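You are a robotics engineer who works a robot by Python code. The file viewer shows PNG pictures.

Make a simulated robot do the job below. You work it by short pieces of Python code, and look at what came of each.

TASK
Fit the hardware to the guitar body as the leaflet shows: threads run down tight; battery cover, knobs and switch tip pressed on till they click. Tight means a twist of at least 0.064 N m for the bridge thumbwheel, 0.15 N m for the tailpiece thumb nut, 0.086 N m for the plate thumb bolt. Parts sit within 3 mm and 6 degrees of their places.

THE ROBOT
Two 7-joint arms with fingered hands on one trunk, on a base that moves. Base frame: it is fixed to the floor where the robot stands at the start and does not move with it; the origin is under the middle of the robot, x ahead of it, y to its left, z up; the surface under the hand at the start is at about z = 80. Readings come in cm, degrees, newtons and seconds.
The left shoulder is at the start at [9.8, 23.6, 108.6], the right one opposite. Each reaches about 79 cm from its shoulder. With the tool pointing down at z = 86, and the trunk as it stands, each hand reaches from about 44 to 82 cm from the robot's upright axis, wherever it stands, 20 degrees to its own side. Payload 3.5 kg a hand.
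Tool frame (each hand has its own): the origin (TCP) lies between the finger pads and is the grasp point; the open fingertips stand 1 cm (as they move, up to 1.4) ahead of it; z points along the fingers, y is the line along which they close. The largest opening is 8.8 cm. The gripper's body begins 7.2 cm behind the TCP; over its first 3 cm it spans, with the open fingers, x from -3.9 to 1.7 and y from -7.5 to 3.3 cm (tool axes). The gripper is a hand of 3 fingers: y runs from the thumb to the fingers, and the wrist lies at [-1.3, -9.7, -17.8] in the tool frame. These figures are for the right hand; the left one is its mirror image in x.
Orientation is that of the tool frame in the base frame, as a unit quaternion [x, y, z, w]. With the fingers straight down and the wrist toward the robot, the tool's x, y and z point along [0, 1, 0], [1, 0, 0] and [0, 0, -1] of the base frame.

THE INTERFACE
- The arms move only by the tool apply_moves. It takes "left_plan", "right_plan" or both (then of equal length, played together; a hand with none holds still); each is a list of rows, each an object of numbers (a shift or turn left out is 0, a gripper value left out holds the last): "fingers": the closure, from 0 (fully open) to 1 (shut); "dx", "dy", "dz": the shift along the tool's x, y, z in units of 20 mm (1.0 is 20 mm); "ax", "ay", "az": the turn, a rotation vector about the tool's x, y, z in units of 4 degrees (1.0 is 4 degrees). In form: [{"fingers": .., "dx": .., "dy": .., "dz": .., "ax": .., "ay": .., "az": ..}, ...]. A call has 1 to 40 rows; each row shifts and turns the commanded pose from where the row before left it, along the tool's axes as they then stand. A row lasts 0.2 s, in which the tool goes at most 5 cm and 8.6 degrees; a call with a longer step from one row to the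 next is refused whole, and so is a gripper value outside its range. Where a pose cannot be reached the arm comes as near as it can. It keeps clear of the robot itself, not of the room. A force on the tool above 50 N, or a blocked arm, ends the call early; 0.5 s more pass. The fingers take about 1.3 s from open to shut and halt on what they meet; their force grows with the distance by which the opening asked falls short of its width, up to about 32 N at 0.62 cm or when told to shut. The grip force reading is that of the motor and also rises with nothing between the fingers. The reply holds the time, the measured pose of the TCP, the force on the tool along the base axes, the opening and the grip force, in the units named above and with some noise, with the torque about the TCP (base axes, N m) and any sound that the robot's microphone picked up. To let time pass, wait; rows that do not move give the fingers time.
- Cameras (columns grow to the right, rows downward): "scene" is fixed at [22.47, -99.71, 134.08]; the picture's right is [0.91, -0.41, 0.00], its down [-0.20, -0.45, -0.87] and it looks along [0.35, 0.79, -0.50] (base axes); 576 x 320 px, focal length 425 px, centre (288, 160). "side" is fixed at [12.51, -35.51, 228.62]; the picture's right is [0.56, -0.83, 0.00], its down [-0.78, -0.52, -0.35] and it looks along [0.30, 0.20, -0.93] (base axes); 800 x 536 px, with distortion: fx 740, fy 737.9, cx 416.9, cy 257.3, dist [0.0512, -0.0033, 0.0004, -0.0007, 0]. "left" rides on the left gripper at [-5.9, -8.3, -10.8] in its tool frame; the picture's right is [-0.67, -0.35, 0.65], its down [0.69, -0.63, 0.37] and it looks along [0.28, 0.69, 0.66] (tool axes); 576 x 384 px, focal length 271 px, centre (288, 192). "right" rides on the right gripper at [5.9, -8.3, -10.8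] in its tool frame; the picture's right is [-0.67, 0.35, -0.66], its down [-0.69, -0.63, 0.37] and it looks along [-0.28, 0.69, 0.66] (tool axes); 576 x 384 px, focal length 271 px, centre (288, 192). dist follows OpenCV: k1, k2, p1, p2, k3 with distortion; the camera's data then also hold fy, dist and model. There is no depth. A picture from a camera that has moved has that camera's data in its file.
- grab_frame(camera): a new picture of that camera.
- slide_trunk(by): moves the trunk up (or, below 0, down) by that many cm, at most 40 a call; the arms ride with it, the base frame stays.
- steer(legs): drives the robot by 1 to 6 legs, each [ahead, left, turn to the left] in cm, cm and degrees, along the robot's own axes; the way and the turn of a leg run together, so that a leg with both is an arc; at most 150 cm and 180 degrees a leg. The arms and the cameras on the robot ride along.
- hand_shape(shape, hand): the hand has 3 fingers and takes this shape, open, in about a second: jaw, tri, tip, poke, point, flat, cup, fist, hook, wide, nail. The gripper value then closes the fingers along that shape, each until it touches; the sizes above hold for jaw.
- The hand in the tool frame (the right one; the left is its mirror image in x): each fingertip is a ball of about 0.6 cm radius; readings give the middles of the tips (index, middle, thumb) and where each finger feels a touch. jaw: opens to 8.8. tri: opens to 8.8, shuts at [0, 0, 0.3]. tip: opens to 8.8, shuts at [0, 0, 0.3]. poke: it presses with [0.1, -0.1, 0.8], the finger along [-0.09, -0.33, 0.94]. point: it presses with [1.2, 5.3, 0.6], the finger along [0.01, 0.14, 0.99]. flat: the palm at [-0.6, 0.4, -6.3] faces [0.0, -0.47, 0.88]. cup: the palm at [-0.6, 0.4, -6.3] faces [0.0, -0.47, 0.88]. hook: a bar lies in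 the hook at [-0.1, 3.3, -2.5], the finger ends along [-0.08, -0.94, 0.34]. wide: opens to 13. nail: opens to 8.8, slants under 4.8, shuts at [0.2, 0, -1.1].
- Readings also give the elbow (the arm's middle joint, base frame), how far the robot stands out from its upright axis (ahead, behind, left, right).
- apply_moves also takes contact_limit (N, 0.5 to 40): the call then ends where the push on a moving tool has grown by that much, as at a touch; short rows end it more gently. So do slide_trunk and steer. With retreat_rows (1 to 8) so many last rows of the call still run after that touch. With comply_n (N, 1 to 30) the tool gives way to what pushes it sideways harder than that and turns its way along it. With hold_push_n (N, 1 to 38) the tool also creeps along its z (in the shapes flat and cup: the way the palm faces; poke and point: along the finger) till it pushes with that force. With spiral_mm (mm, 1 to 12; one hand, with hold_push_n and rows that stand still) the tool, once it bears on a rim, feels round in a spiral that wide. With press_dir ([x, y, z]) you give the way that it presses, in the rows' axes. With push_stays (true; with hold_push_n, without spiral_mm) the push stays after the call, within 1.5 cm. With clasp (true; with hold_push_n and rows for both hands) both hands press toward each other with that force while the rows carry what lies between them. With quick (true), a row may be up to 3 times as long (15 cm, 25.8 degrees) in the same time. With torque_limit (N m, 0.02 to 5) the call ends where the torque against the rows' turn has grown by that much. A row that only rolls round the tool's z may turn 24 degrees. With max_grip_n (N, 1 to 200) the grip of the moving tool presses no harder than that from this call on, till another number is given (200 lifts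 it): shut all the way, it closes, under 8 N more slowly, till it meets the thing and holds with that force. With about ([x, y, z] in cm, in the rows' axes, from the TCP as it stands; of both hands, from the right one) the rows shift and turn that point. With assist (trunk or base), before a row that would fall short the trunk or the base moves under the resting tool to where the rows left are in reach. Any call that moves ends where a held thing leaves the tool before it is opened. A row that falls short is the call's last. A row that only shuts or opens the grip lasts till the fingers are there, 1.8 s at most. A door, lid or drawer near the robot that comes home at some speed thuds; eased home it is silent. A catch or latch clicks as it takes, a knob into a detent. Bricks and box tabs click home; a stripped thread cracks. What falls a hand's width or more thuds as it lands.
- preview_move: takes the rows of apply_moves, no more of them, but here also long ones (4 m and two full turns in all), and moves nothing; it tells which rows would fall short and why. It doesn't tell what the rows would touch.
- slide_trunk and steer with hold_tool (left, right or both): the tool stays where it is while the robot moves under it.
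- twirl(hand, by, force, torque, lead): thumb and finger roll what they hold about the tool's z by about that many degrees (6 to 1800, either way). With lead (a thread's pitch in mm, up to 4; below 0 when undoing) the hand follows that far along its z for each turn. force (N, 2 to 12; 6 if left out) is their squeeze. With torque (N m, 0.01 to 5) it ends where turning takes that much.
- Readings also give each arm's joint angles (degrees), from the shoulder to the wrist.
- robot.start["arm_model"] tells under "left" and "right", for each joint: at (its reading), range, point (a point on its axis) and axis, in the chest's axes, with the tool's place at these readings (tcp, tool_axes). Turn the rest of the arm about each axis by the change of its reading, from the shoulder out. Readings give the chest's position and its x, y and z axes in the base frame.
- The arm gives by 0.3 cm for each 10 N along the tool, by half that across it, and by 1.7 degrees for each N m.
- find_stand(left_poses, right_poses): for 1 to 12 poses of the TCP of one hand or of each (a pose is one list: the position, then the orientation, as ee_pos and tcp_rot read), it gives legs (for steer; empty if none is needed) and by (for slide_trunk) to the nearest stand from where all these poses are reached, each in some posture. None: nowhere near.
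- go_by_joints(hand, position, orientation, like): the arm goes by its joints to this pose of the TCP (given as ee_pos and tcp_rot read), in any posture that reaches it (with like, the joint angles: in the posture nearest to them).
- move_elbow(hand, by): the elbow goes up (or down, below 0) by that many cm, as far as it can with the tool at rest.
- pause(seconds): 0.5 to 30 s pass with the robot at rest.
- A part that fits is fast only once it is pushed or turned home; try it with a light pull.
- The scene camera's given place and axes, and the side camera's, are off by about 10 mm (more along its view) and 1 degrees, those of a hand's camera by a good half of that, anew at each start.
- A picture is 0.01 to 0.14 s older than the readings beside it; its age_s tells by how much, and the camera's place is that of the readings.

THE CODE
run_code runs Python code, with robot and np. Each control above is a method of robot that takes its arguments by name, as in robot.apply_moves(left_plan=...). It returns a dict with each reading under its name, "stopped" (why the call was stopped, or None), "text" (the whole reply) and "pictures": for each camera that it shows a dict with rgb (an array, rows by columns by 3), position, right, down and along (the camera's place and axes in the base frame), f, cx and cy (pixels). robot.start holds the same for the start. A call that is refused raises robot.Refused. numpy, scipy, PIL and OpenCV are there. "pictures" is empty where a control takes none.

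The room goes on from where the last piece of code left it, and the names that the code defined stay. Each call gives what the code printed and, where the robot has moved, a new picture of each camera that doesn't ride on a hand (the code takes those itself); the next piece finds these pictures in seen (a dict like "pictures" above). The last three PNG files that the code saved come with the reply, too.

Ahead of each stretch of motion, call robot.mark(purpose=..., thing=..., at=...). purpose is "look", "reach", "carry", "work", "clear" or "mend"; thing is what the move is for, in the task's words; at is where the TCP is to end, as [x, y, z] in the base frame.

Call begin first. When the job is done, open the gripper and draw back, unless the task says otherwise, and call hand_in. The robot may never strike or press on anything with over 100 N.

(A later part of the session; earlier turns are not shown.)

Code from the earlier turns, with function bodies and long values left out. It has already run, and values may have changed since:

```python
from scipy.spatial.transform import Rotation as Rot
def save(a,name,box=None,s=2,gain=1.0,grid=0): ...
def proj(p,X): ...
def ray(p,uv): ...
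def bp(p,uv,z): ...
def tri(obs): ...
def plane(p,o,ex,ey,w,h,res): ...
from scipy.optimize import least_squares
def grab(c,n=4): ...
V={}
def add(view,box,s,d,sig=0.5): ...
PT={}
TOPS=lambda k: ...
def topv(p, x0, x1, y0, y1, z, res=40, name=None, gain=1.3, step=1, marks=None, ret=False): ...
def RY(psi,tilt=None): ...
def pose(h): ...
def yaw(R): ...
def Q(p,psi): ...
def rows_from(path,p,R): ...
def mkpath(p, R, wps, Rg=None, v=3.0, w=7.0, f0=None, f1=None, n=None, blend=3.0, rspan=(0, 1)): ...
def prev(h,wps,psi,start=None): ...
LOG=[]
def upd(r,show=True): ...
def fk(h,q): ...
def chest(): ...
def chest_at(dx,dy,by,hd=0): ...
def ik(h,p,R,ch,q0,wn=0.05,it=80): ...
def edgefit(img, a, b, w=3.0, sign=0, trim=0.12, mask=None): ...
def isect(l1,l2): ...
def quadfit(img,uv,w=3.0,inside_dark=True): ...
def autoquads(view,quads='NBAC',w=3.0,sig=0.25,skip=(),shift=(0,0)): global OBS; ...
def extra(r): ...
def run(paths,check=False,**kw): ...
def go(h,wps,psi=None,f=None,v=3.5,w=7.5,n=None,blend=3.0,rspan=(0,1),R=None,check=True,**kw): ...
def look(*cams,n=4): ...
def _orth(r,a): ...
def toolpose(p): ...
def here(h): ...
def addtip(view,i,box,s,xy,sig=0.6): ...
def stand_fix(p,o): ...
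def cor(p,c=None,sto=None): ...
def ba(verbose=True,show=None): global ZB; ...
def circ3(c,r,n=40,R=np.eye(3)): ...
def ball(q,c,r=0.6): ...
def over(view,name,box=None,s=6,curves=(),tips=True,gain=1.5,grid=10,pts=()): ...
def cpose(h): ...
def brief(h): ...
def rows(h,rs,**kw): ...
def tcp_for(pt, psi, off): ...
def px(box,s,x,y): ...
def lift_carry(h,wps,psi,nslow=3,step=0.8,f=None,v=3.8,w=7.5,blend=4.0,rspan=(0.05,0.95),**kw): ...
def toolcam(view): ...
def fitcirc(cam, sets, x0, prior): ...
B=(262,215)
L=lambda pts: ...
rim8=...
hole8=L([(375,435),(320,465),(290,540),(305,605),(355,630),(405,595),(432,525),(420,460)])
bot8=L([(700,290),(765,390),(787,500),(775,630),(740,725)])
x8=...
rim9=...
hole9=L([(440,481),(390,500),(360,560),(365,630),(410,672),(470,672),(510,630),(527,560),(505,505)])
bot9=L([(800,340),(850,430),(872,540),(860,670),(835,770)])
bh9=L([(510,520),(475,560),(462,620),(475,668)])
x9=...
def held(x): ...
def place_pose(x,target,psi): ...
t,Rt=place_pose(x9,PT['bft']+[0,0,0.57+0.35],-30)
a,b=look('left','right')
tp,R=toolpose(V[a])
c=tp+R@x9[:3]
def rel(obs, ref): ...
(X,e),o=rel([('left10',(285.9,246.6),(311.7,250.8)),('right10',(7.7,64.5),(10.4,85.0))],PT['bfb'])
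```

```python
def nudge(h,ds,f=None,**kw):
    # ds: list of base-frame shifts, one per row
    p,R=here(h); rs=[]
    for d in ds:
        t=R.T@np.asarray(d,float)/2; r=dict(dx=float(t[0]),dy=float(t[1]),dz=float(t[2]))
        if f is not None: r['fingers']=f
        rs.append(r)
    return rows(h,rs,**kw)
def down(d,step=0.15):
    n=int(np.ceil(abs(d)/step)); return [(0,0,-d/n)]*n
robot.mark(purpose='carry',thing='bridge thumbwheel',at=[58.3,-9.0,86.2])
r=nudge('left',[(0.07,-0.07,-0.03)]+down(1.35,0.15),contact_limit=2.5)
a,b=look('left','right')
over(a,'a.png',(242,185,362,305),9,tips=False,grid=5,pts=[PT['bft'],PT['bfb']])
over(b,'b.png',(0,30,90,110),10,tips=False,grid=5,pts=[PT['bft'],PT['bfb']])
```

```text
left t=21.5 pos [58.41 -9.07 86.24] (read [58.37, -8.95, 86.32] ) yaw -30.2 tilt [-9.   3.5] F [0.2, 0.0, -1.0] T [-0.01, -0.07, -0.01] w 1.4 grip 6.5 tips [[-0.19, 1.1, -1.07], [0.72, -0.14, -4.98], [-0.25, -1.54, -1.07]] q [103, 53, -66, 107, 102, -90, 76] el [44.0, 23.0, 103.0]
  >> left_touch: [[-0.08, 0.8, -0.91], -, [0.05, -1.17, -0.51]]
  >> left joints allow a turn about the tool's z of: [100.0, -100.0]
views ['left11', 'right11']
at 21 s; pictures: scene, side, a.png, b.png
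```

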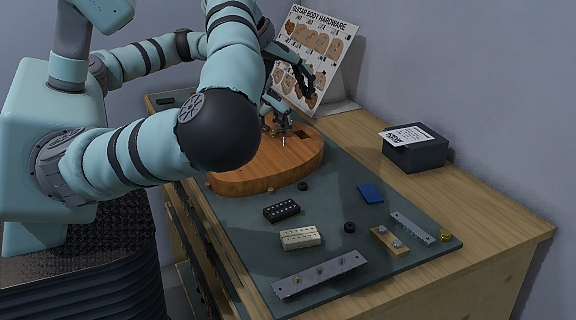

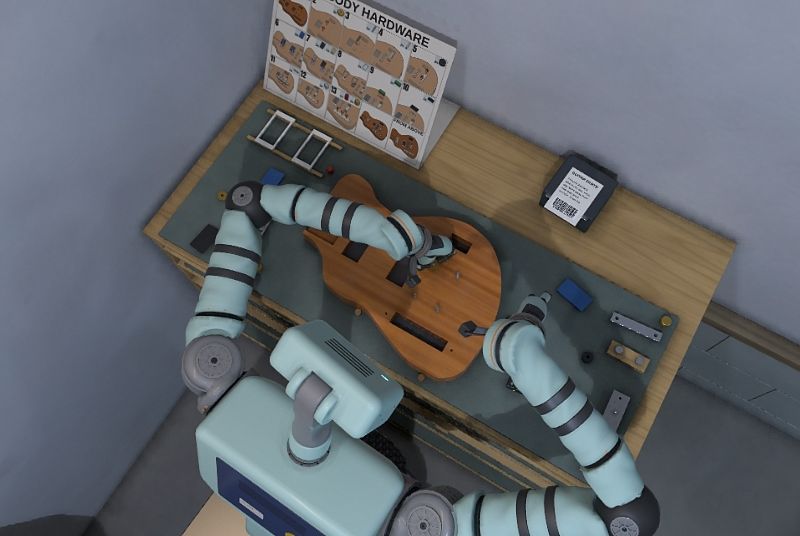

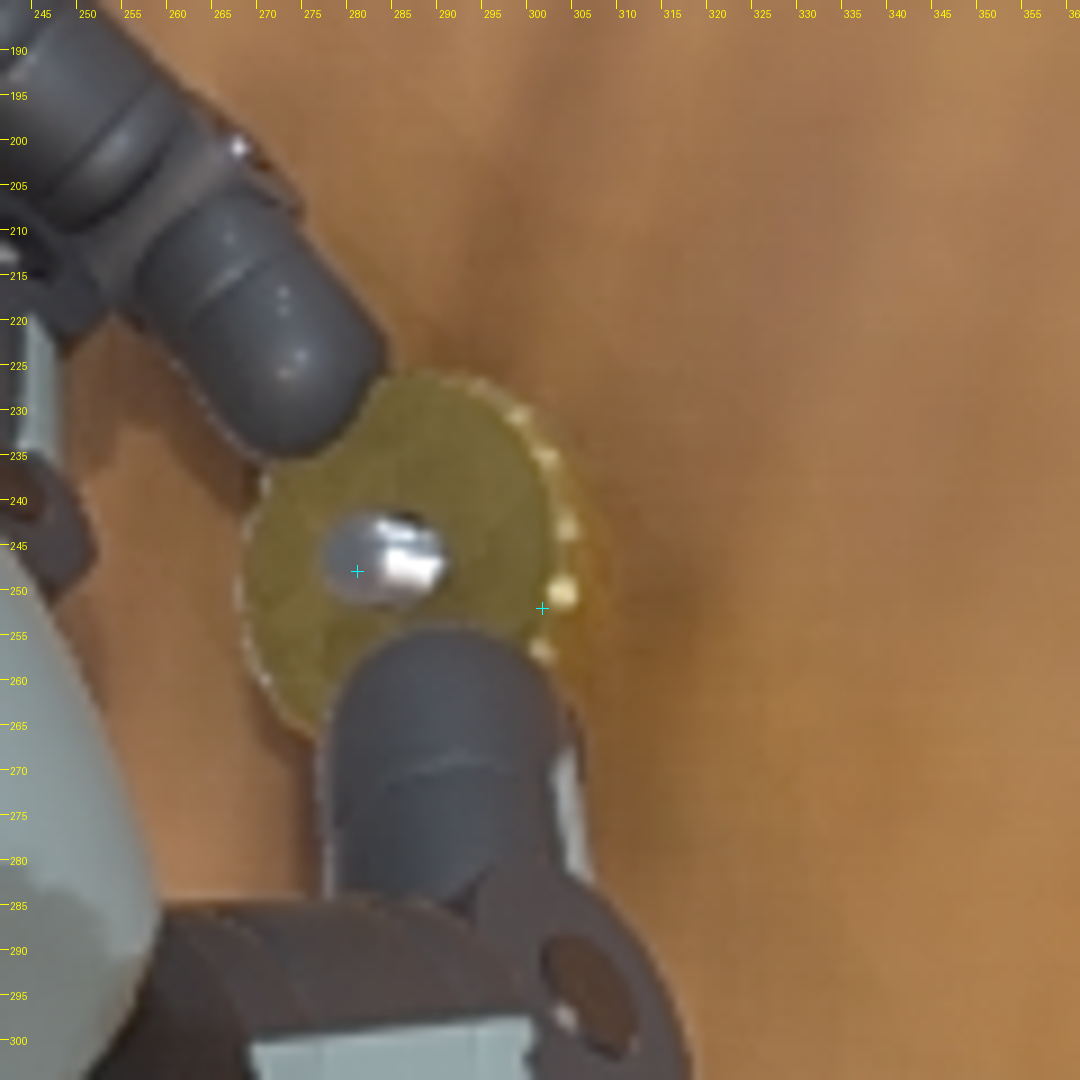

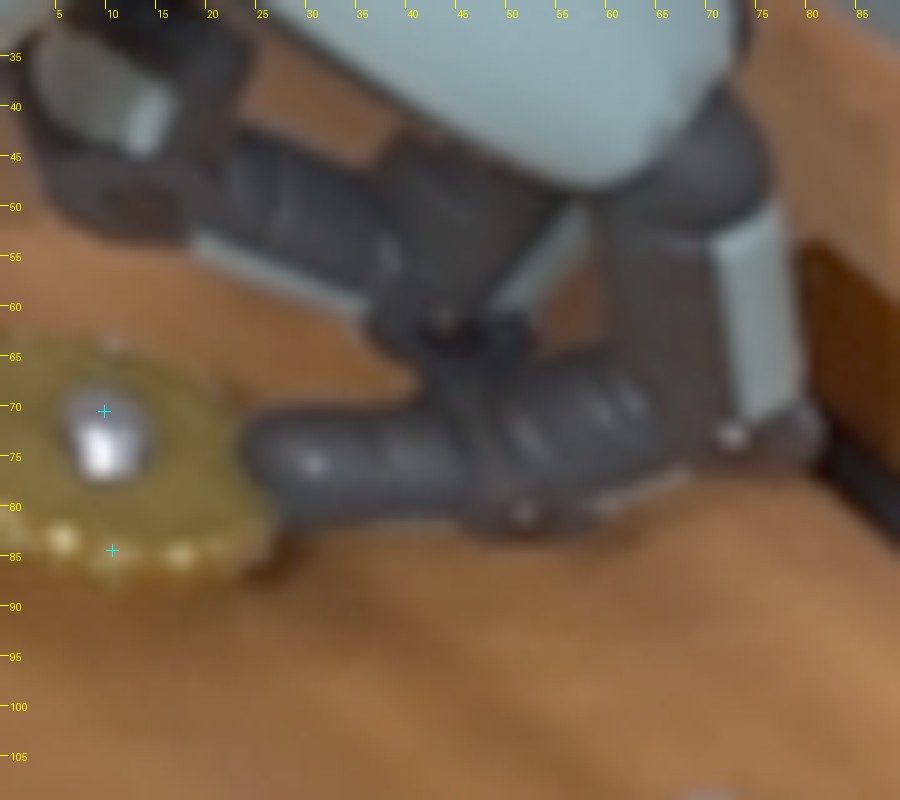

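```python
p,R=here('left')
t=tcp_for([58.3,-9.04,0],-30,[-0.12,-0.12,0]); t[2]=p[2]-1.15
t[:2]=p[:2]+ (R@x9[:3])[:2]-(RY(-30)@np.array([-0.11,-0.13,-0.9]))[:2]
print(p,t)
r=go('left',t,-30,n=8,contact_limit=3)
a,b=look('left','right')
over(a,'a.png',(242,185,362,305),9,tips=False,grid=5,pts=[PT['bft'],PT['bfb']])
over(b,'b.png',(0,30,90,110),10,tips=False,grid=5,pts=[PT['bft'],PT['bfb']])
```

```text
[58.41 -9.07 86.24] [58.52 -9.11 85.09]
left t=23.1 pos [58.37 -8.98 85.62] (read [58.48, -9.03, 85.66] ) yaw -30.0 tilt [-4.   1.2] F [1.0, 0.4, 0.1] T [0.02, 0.0, -0.05] w 1.39 grip 6.0 tips [[-0.2, 1.21, -1.01], [0.72, -0.14, -4.98], [-0.23, -1.55, -1.08]] q [100, 54, -65, 112, 94, -87, 78] el [43.0, 24.0, 102.0]
  >> left_touch: [[-0.06, 0.9, -0.7], -, [-0.05, -1.22, -0.49]]
  >> left joints allow a turn about the tool's z of: [110.0, -110.0]
  >> stopped in row 6 (left hand): the force on the tool changed by as much as was asked; the commanded pose now lies on the row's line, as far along as the tool got
views ['left12', 'right12']
at 23 s; pictures: scene, side, a.png, b.png
```

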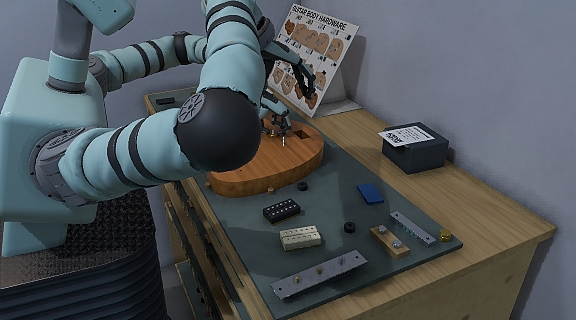

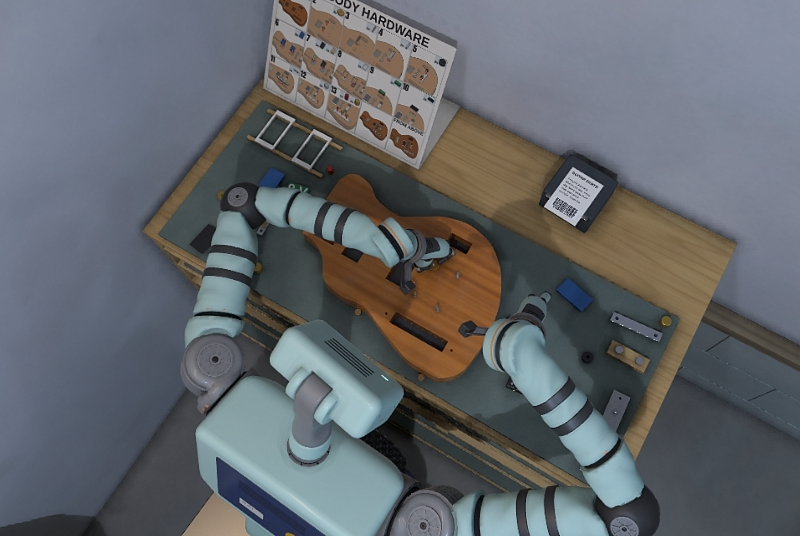

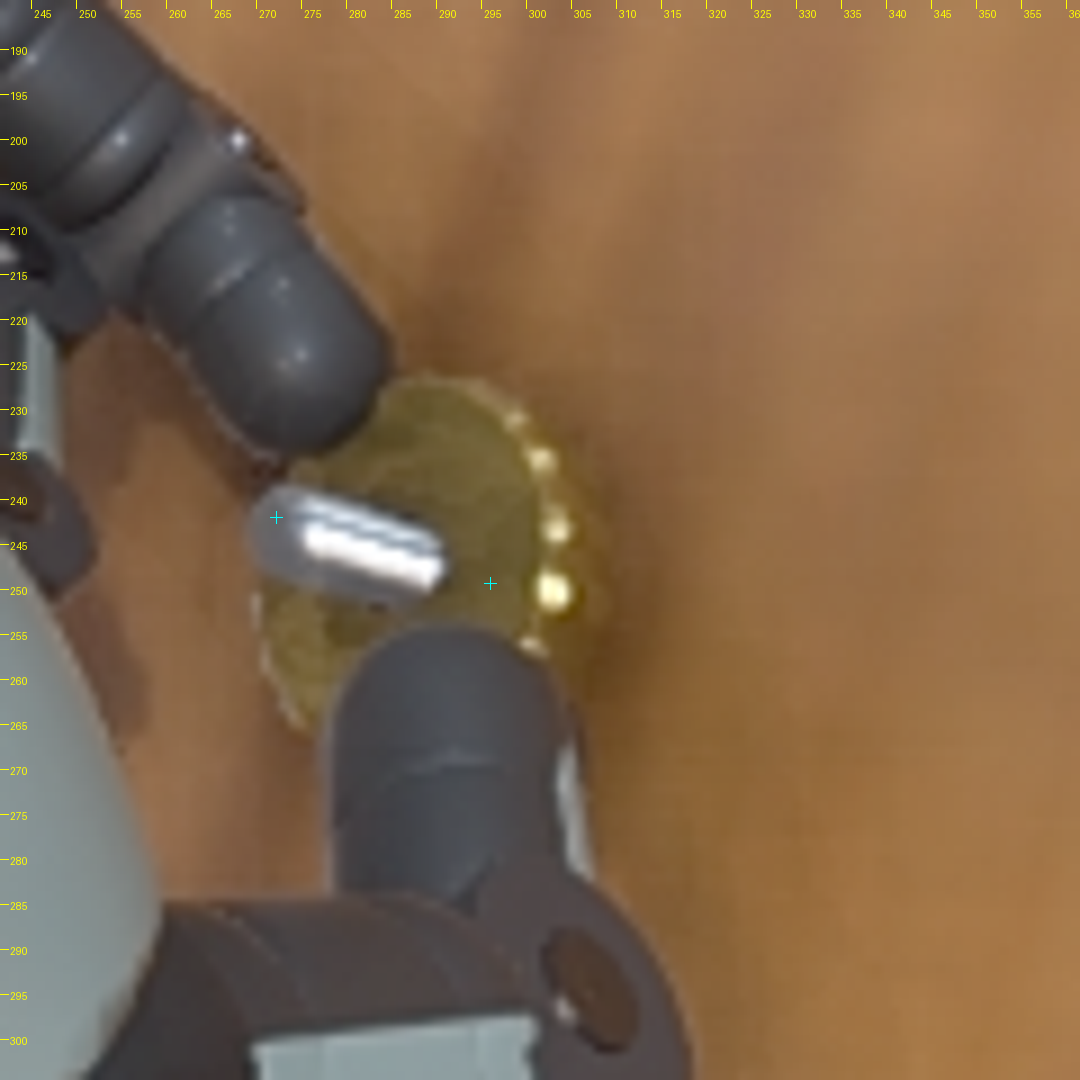

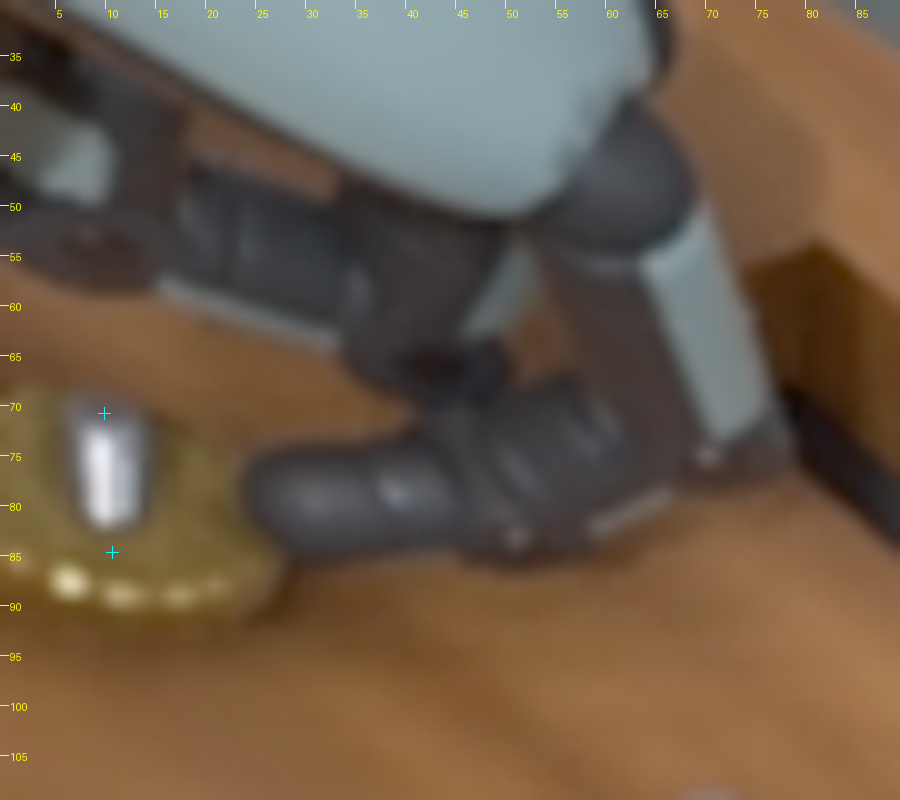

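```python
robot.mark(purpose='work',thing='bridge thumbwheel',at=[58.4,-9.0,85.0])
p,R=here('left')
d=np.array([0.08,-0.02,-0.33])
path=[(p,R,0.68)]+mkpath(p,R,[p+d],RY(-30),n=3,f1=0.68)
run({'left':path})
a=look('left')
over(a,'a.png',(242,185,362,305),7,tips=True,grid=5,pts=[PT['bft'],PT['bfb']])
q=toolcam(a); print([bp(q,px((0,0),1,*proj(cor(V[a]),PT['bft'])[0]+0.5),-2.1)])
```

```text
left t=25.2 pos [58.44 -9.08 85.36] (read [58.4, -9.13, 85.29] ) yaw -30.1 tilt [ 0.6 -0.2] F [0.0, -1.2, -0.3] T [0.0, -0.03, 0.0] w 2.79 grip 0.0 tips [[-0.11, 1.98, -1.05], [0.65, -0.33, -3.92], [-0.06, -2.09, -1.12]] q [98, 55, -64, 115, 87, -85, 80] el [43.0, 25.0, 101.0]
  >> left joints allow a turn about the tool's z of: [120.0, -110.0]
views ['left13']
[array([-0.08, -0.19, -2.1 ])]
at 25 s; pictures: scene, side, a.png
```

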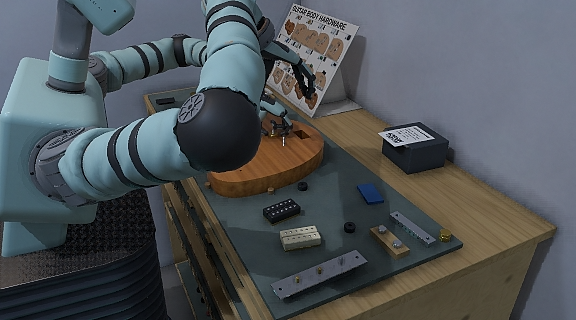

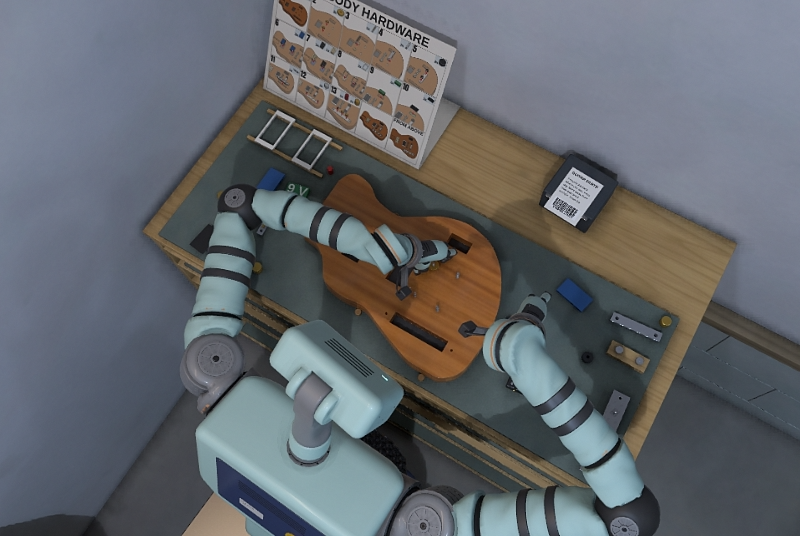

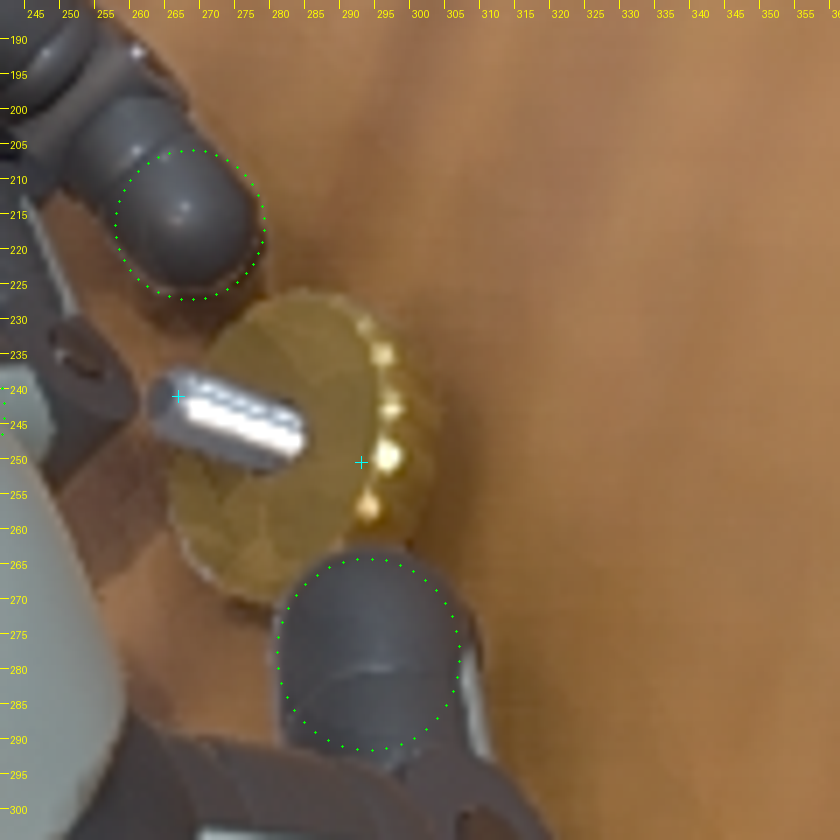

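```python
r=upd(robot.twirl(hand='left',by=1440,force=7,torque=0.085,lead=0.8)); brief('left'); extra(r)
a,b=look('left','right')
over(a,'a.png',(242,185,362,305),7,tips=True,grid=5,pts=[PT['bft'],PT['bfb']])
over(b,'b.png',(0,30,90,110),10,tips=False,grid=5,pts=[PT['bft'],PT['bfb']])
```

```text
left t=86.8 pos [58.48 -9.15 85.17] (read [58.52, -8.93, 85.11] ) yaw -30.0 tilt [ 0.5 -0.2] F [-0.3, -0.1, 0.2] T [-0.01, 0.02, -0.04] w 2.24 grip 0.2 tips [[-0.92, 1.68, -1.01], [0.7, -0.24, -4.32], [0.52, -1.78, -1.17]] q [98, 55, -65, 115, 86, -85, 80] el [43.0, 25.0, 101.0]
  >> left_mean force: [-0.05, 0.25, 0.57]
  >> right_mean force: [-0.09, -0.06, 0.1]
  >> fingers rolled: 973.0
  >> strokes: 30
views ['left14', 'right14']
at 87 s; pictures: scene, side, a.png, b.png
```

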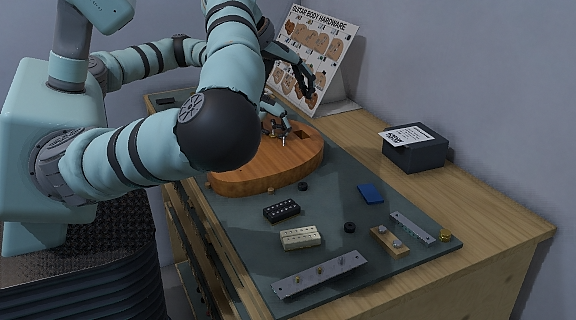

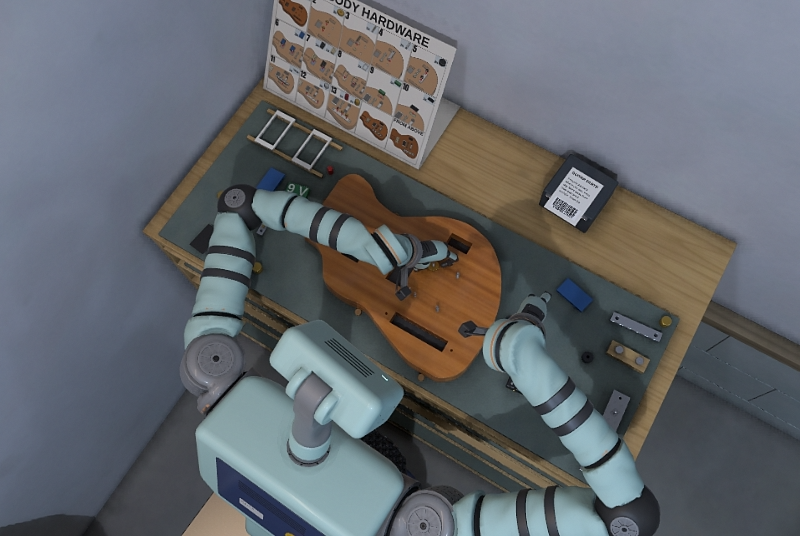

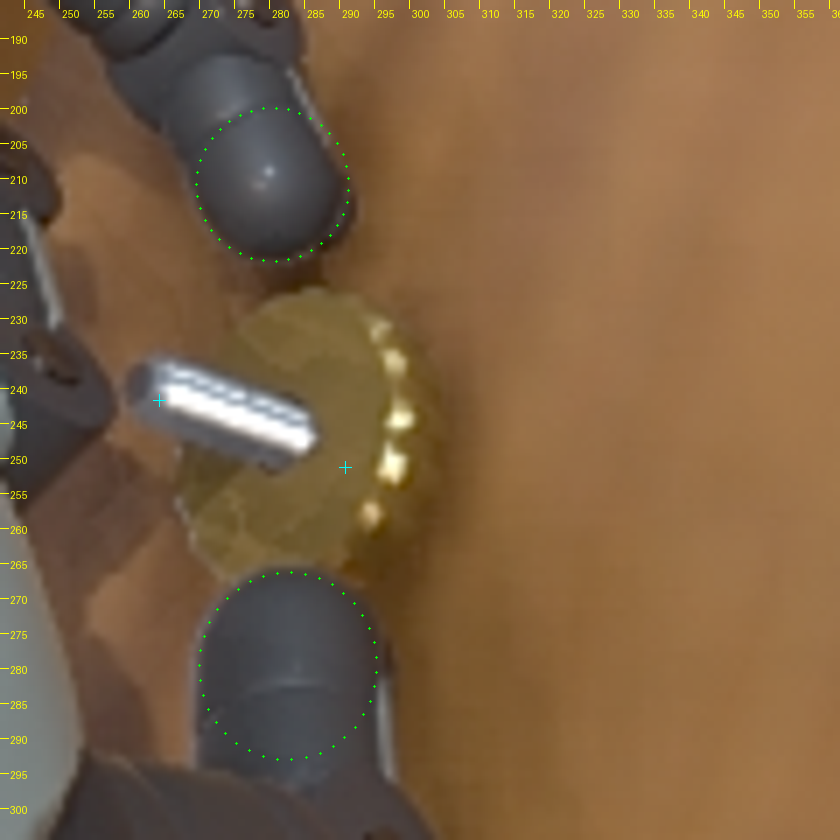

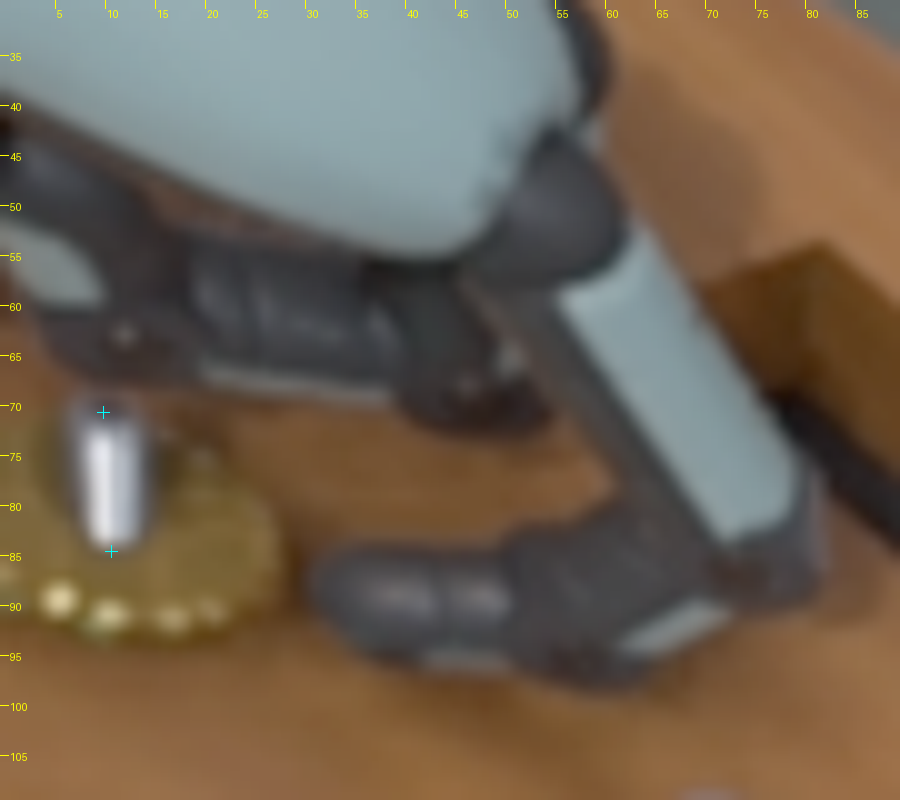

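```python
r=upd(robot.twirl(hand='left',by=540,force=7,torque=0.085,lead=1.0)); brief('left'); extra(r)
a,b=look('left','right')
over(a,'a.png',(242,185,362,305),7,tips=True,grid=5,pts=[PT['bft'],PT['bfb']])
over(b,'b.png',(0,30,90,110),10,tips=False,grid=5,pts=[PT['bft'],PT['bfb']])
```

```text
left t=117.9 pos [58.36 -9.   84.96] (read [58.49, -8.94, 85.04] ) yaw -47.3 tilt [0.2 0.2] F [-0.8, 0.2, 1.7] T [-0.02, 0.01, 0.02] w 2.46 grip 0.1 tips [[-0.07, 1.78, -1.07], [0.65, -0.15, -4.83], [-0.33, -1.89, -1.14]] q [94, 56, -61, 112, 93, -76, 53] el [42.0, 26.0, 100.0]
  >> left_mean force: [0.5, 0.05, 1.42]
  >> left_touch: [[-0.41, 1.61, -0.38], -, -]
  >> right_mean force: [0.17, -0.01, -0.04]
  >> fingers rolled: 178.0
  >> strokes: 8
  >> stopped: the twist at the wrist rose to the torque asked for
views ['left15', 'right15']
at 118 s; pictures: scene, side, a.png, b.png
```

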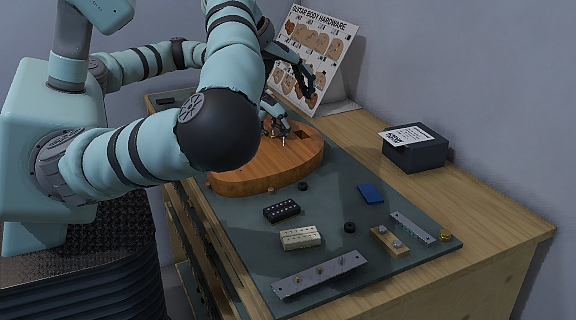

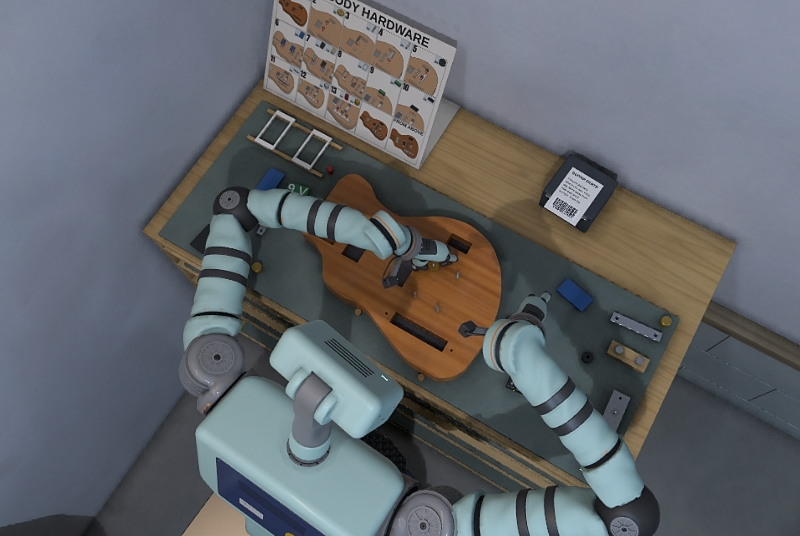

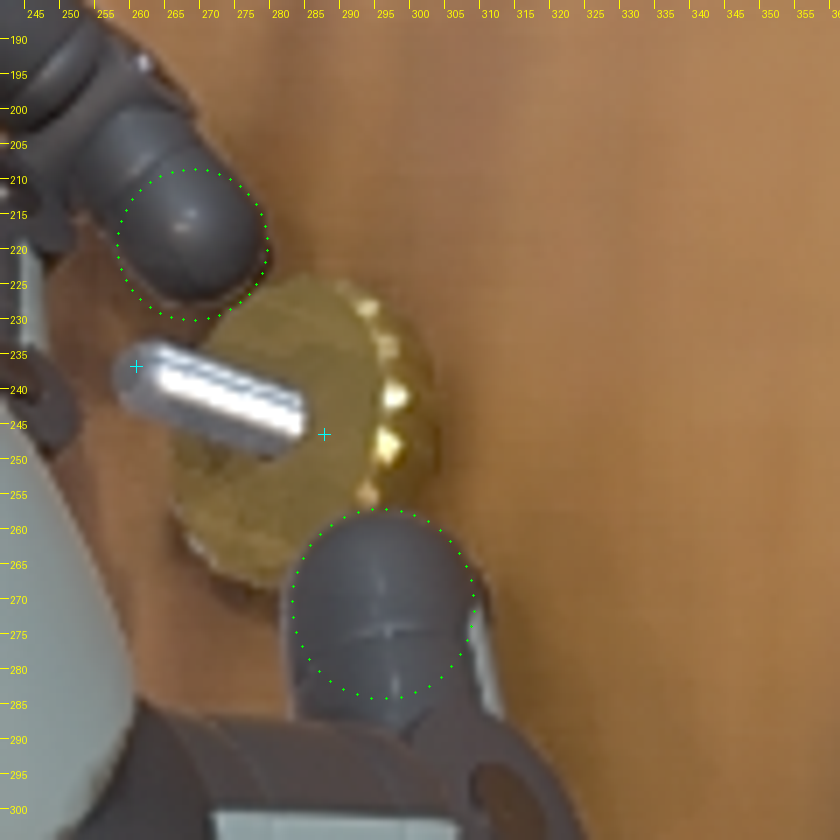

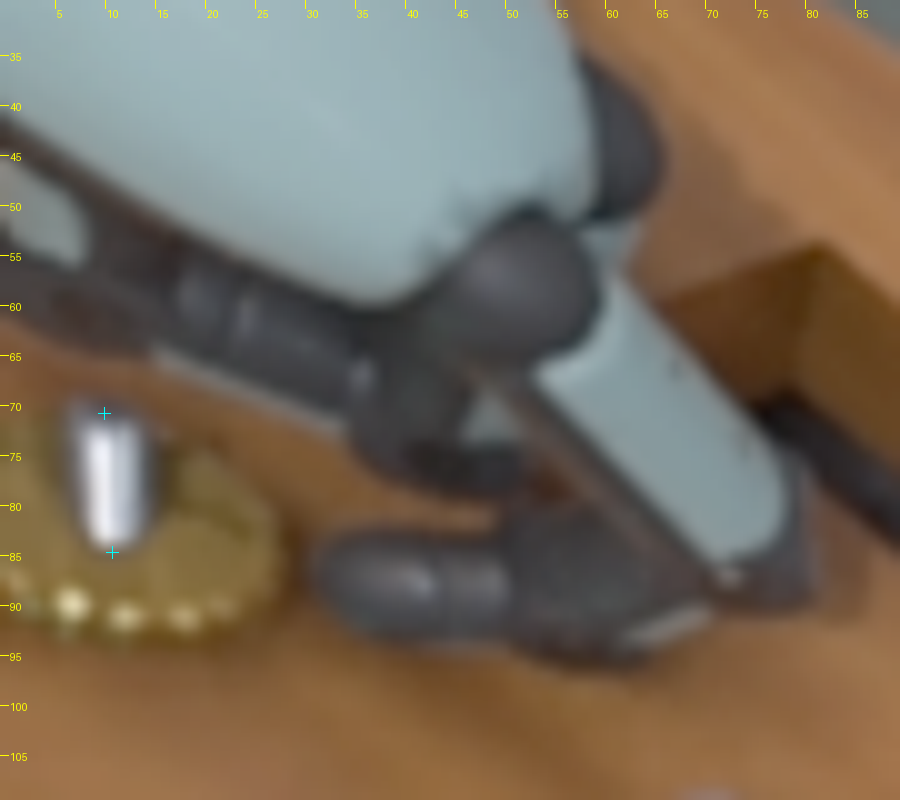

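```python
r=nudge('left',[(0,0,0.1)],f=1.0,max_grip_n=18)
r=rows('left',[dict(fingers=1.0)])
r=rows('left',[dict(az=0.4)]*14,torque_limit=0.11,about=[-0.15,-0.1,0])
print(r['text'])
```

```text
left t=118.6 pos [58.43 -8.97 85.11] (read [58.45, -8.94, 85.08] ) yaw -47.4 tilt [0.2 0.2] F [0.0, -0.2, -0.9] T [0.04, 0.0, 0.03] w 1.87 grip 16.2 tips [[-0.19, 1.44, -0.97], [0.66, -0.25, -3.97], [-0.21, -1.77, -1.16]] q [94, 56, -61, 112, 94, -76, 53] el [42.0, 26.0, 100.0]
  >> left_touch: [[-0.34, 1.04, -0.79], -, [-0.07, -1.2, -0.92]]
  >> left joints allow a turn about the tool's z of: [100.0, -130.0]
left t=119.3 pos [58.45 -8.95 85.11] (read [58.47, -8.92, 85.07] ) yaw -47.4 tilt [0.2 0.2] F [-0.1, 0.0, -0.2] T [-0.02, 0.0, 0.02] w 1.68 grip 7.9 tips [[-0.25, 1.43, -1.14], [0.69, -0.33, -4.67], [-0.25, -1.62, -1.07]] q [94, 56, -61, 112, 94, -76, 53] el [42.0, 26.0, 100.0]
  >> left_mean force: [-0.1, -0.02, -0.28]
  >> left_touch: [[-0.27, 1.0, -0.81], -, [-0.02, -1.23, -0.67]]
  >> right_mean force: [-0.12, 0.0, -0.12]
  >> left joints allow a turn about the tool's z of: [100.0, -130.0]
left t=123.2 pos [58.37 -9.04 85.1 ] (read [58.4, -8.98, 85.19] ) yaw -69.6 tilt [ 0.1 -0.1] F [-1.5, -0.6, 1.5] T [0.01, -0.02, 0.11] w 1.55 grip 17.9 tips [[-0.52, 1.26, -0.94], [0.75, -0.16, -4.97], [-0.47, -1.58, -1.08]] q [91, 55, -56, 104, 109, -74, 19] el [42.0, 26.0, 98.0]
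  >> left_touch: [[-0.08, 1.0, -0.51], -, [-0.25, -1.17, -0.66]]
  >> left joints allow a turn about the tool's z of: [80.0, -150.0]
time_s: 123.2
left_ee_pos: [58.4, -8.98, 85.19]
left_tcp_rot: [0.984, 0.176, 0.001, 0.001]
left_contact_force: [-1.5, -0.6, 1.5]
left_wrist_torque: [0.01, -0.02, 0.11]
left_gripper_width: 1.55
left_finger_force: 17.9
left_shape: nail
left_fingertips: [[-0.52, 1.26, -0.94], [0.75, -0.16, -4.97], [-0.47, -1.58, -1.08]]
left_touch: [[-0.08, 1.0, -0.51], -, [-0.25, -1.17, -0.66]]
left_joint angles: [91.1, 54.8, -56.1, 104.0, 109.4, -74.3, 18.8]
left_elbow: [42.23, 25.51, 98.13]
right_ee_pos: [51.69, -31.4, 105.43]
right_tcp_rot: [0.707, 0.707, -0.004, -0.007]
right_contact_force: [-1.0, -1.0, -0.3]
right_wrist_torque: [0.02, 0.01, -0.03]
right_gripper_width: 8.77
right_finger_force: 0.1
right_shape: jaw
right_fingertips: [[0.48, 4.88, 0.22], [-0.88, 5.0, 0.32], [0.0, -5.08, 0.11]]
right_joint angles: [128.6, 82.8, -64.2, 121.4, -124.2, 114.6, -148.7]
right_elbow: [32.28, -58.01, 114.4]
left joints allow a turn about the tool's z of: [80.0, -150.0]
trunk travel left (down, up): [-9.5, 36.0]
robot x, y, heading: [2.82, -13.16, -0.1]
stands out: [58.6, 25.0, 45.2, 51.5]
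chest position: [10.49, -13.07, 100.21]
chest axes: [[0.9414, 0.0005, -0.3372], [-0.0005, 1.0, 0.0003], [0.3372, -0.0002, 0.9414]]
stops so far: 1
at 123 s; pictures: scene, side
```

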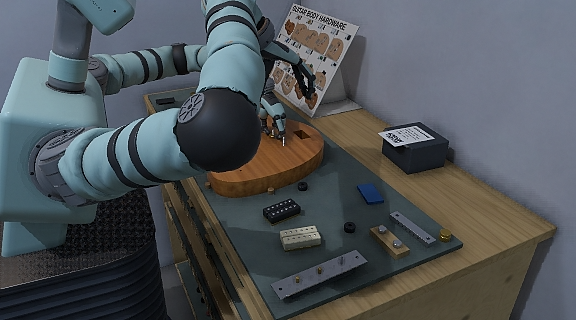

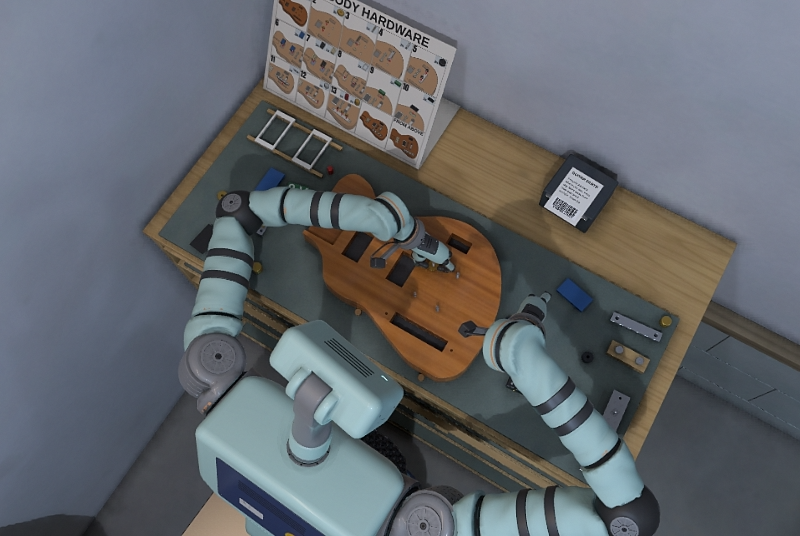

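```python
r=upd(robot.pause(seconds=0.6)); brief('left'); extra(r)
a,b=look('left','right')
over(a,'a.png',(222,165,362,305),7,tips=True,grid=5,pts=[PT['bft'],PT['bfb']])
over(b,'b.png',(0,30,130,140),8,tips=False,grid=5,pts=[PT['bft'],PT['bfb']])
print(np.std([l['right_wrist_torque'] for l in LOG],0),np.mean([l['right_wrist_torque'] for l in LOG],0))
print(np.std([l['right_ee_pos'] for l in LOG[5:]],0),np.std([toolpose(V[k])[0] for k in V if k.startswith('right') and int(k[5:])>=9],0))
```

```text
left t=123.8 pos [58.37 -9.03 85.1 ] (read [58.4, -8.98, 85.19] ) yaw -69.6 tilt [ 0.1 -0. ] F [-1.0, 0.0, 1.8] T [-0.01, -0.02, 0.08] w 1.55 grip 18.4 tips [[-0.52, 1.26, -0.94], [0.75, -0.16, -4.97], [-0.47, -1.58, -1.08]] q [91, 55, -56, 104, 109, -74, 19] el [42.0, 26.0, 98.0]
  >> left_mean force: [-1.13, -0.3, 1.18]
  >> left_touch: [[-0.14, 1.08, -0.55], -, [-0.36, -1.2, -0.56]]
  >> right_mean force: [-0.02, 0.2, 0.39]
views ['left16', 'right16']
[0.02 0.02 0.02] [ 0.01  0.01 -0.  ]
[0.02 0.06 0.01] [0.01 0.01 0.01]
at 124 s; pictures: scene, side, a.png, b.png
```

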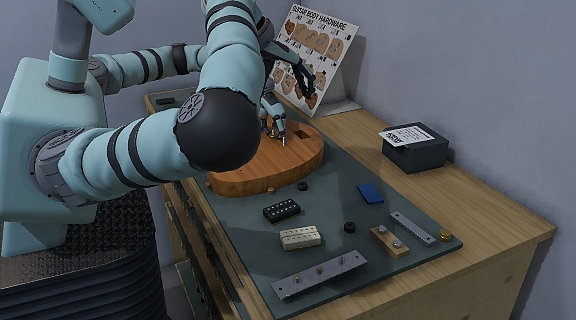

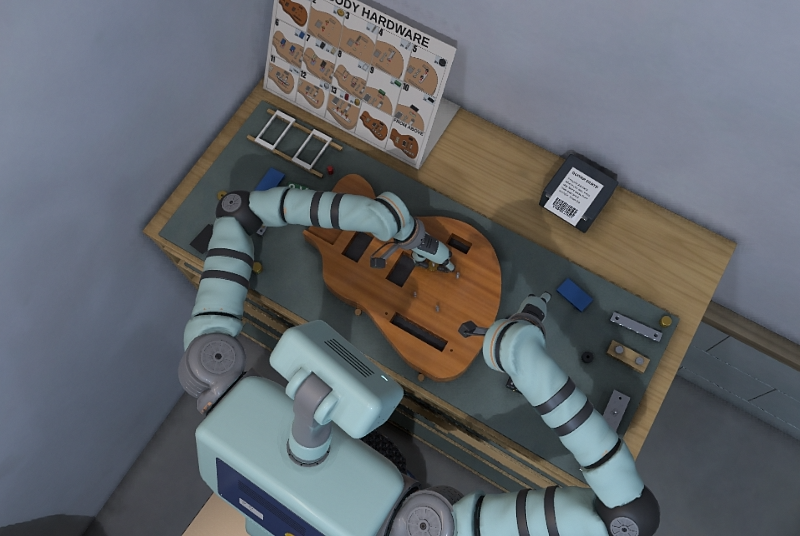

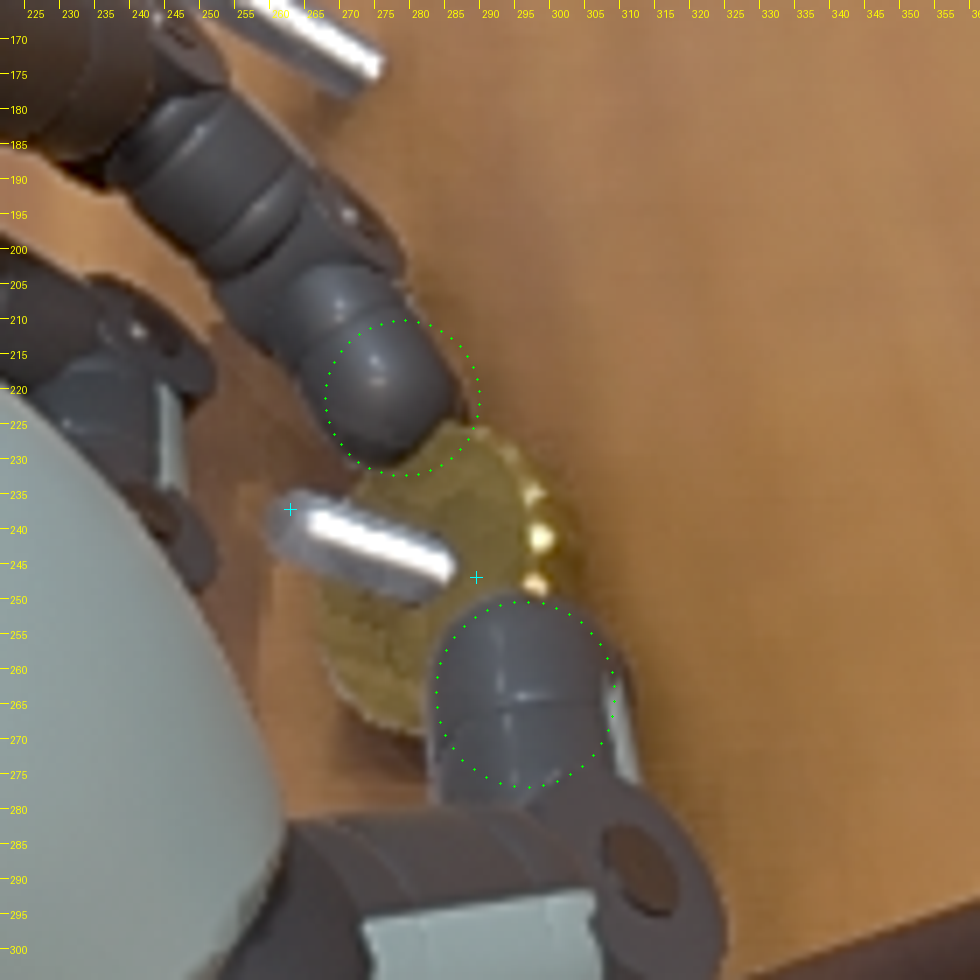

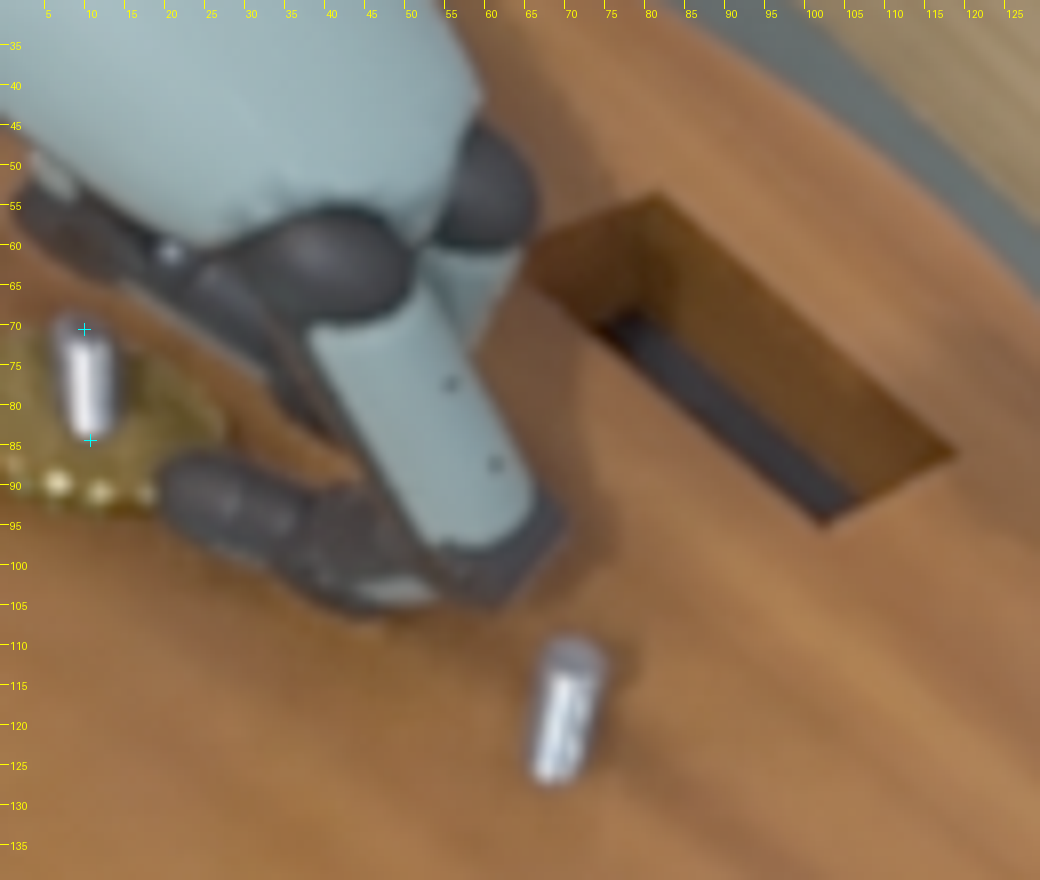

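```python
w2=bp(cor(V['side0']),px((140,90),5,410,527),81.8); print(w2)
ZM=81.25
robot.mark(purpose='clear',thing='bridge thumbwheel',at=[58.4,-9,90])
p,R=here('left')
r=rows('left',[dict(fingers=0.71)])
robot.mark(purpose='reach',thing='second bridge thumbwheel',at=[float(w2[0]),float(w2[1]),81])
p,R=here('left')
path=mkpath(p,R,[p+[0,0,7.5],(w2[0]+1,w2[1]-3,91),(w2[0],w2[1],84.5)],RY(15),v=4,f1=None,blend=4,rspan=(0.08,0.85))
path=[(a,b,None if i<4 else 0.63) for i,(a,b,c) in enumerate(path)]
run({'left':path},True)
a=look('left')
over(a,'a.png',(222,165,402,325),7,curves=[circ3(w2,1.1),circ3(w2,0.28)],grid=10)
over(a,'b.png',None,2,grid=20)
```

```text
[47.84 39.25 81.8 ]
left t=125.1 pos [58.41 -9.01 85.04] (read [58.43, -8.95, 85.14] ) yaw -69.7 tilt [ 0.1 -0.1] F [0.0, 0.2, -0.4] T [0.02, 0.0, -0.02] w 2.46 grip 0.1 tips [[-0.23, 1.77, -1.04], [0.72, -0.27, -4.14], [-0.26, -2.0, -1.1]] q [91, 55, -56, 104, 109, -74, 19] el [42.0, 26.0, 98.0]
  >> left_mean force: [-0.45, -0.39, 0.58]
  >> right_mean force: [-0.15, 0.05, 0.13]
  >> left joints allow a turn about the tool's z of: [80.0, -150.0]
left t=130.1 pos [47.89 39.13 84.8 ] (read [47.95, 39.14, 84.63] ) yaw 15.1 tilt [0.2 0.2] F [-0.4, -0.8, -0.2] T [0.0, -0.03, -0.02] w 3.2 grip 0.1 tips [[-0.16, 2.24, -1.14], [0.76, -0.34, -4.0], [-0.14, -2.26, -1.13]] q [75, 131, -77, 119, 97, -37, 45] el [11.0, 37.0, 114.0]
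  >> left joints allow a turn about the tool's z of: [0.0, -80.0]
views ['left17']
at 130 s; pictures: scene, side, a.png, b.png
```

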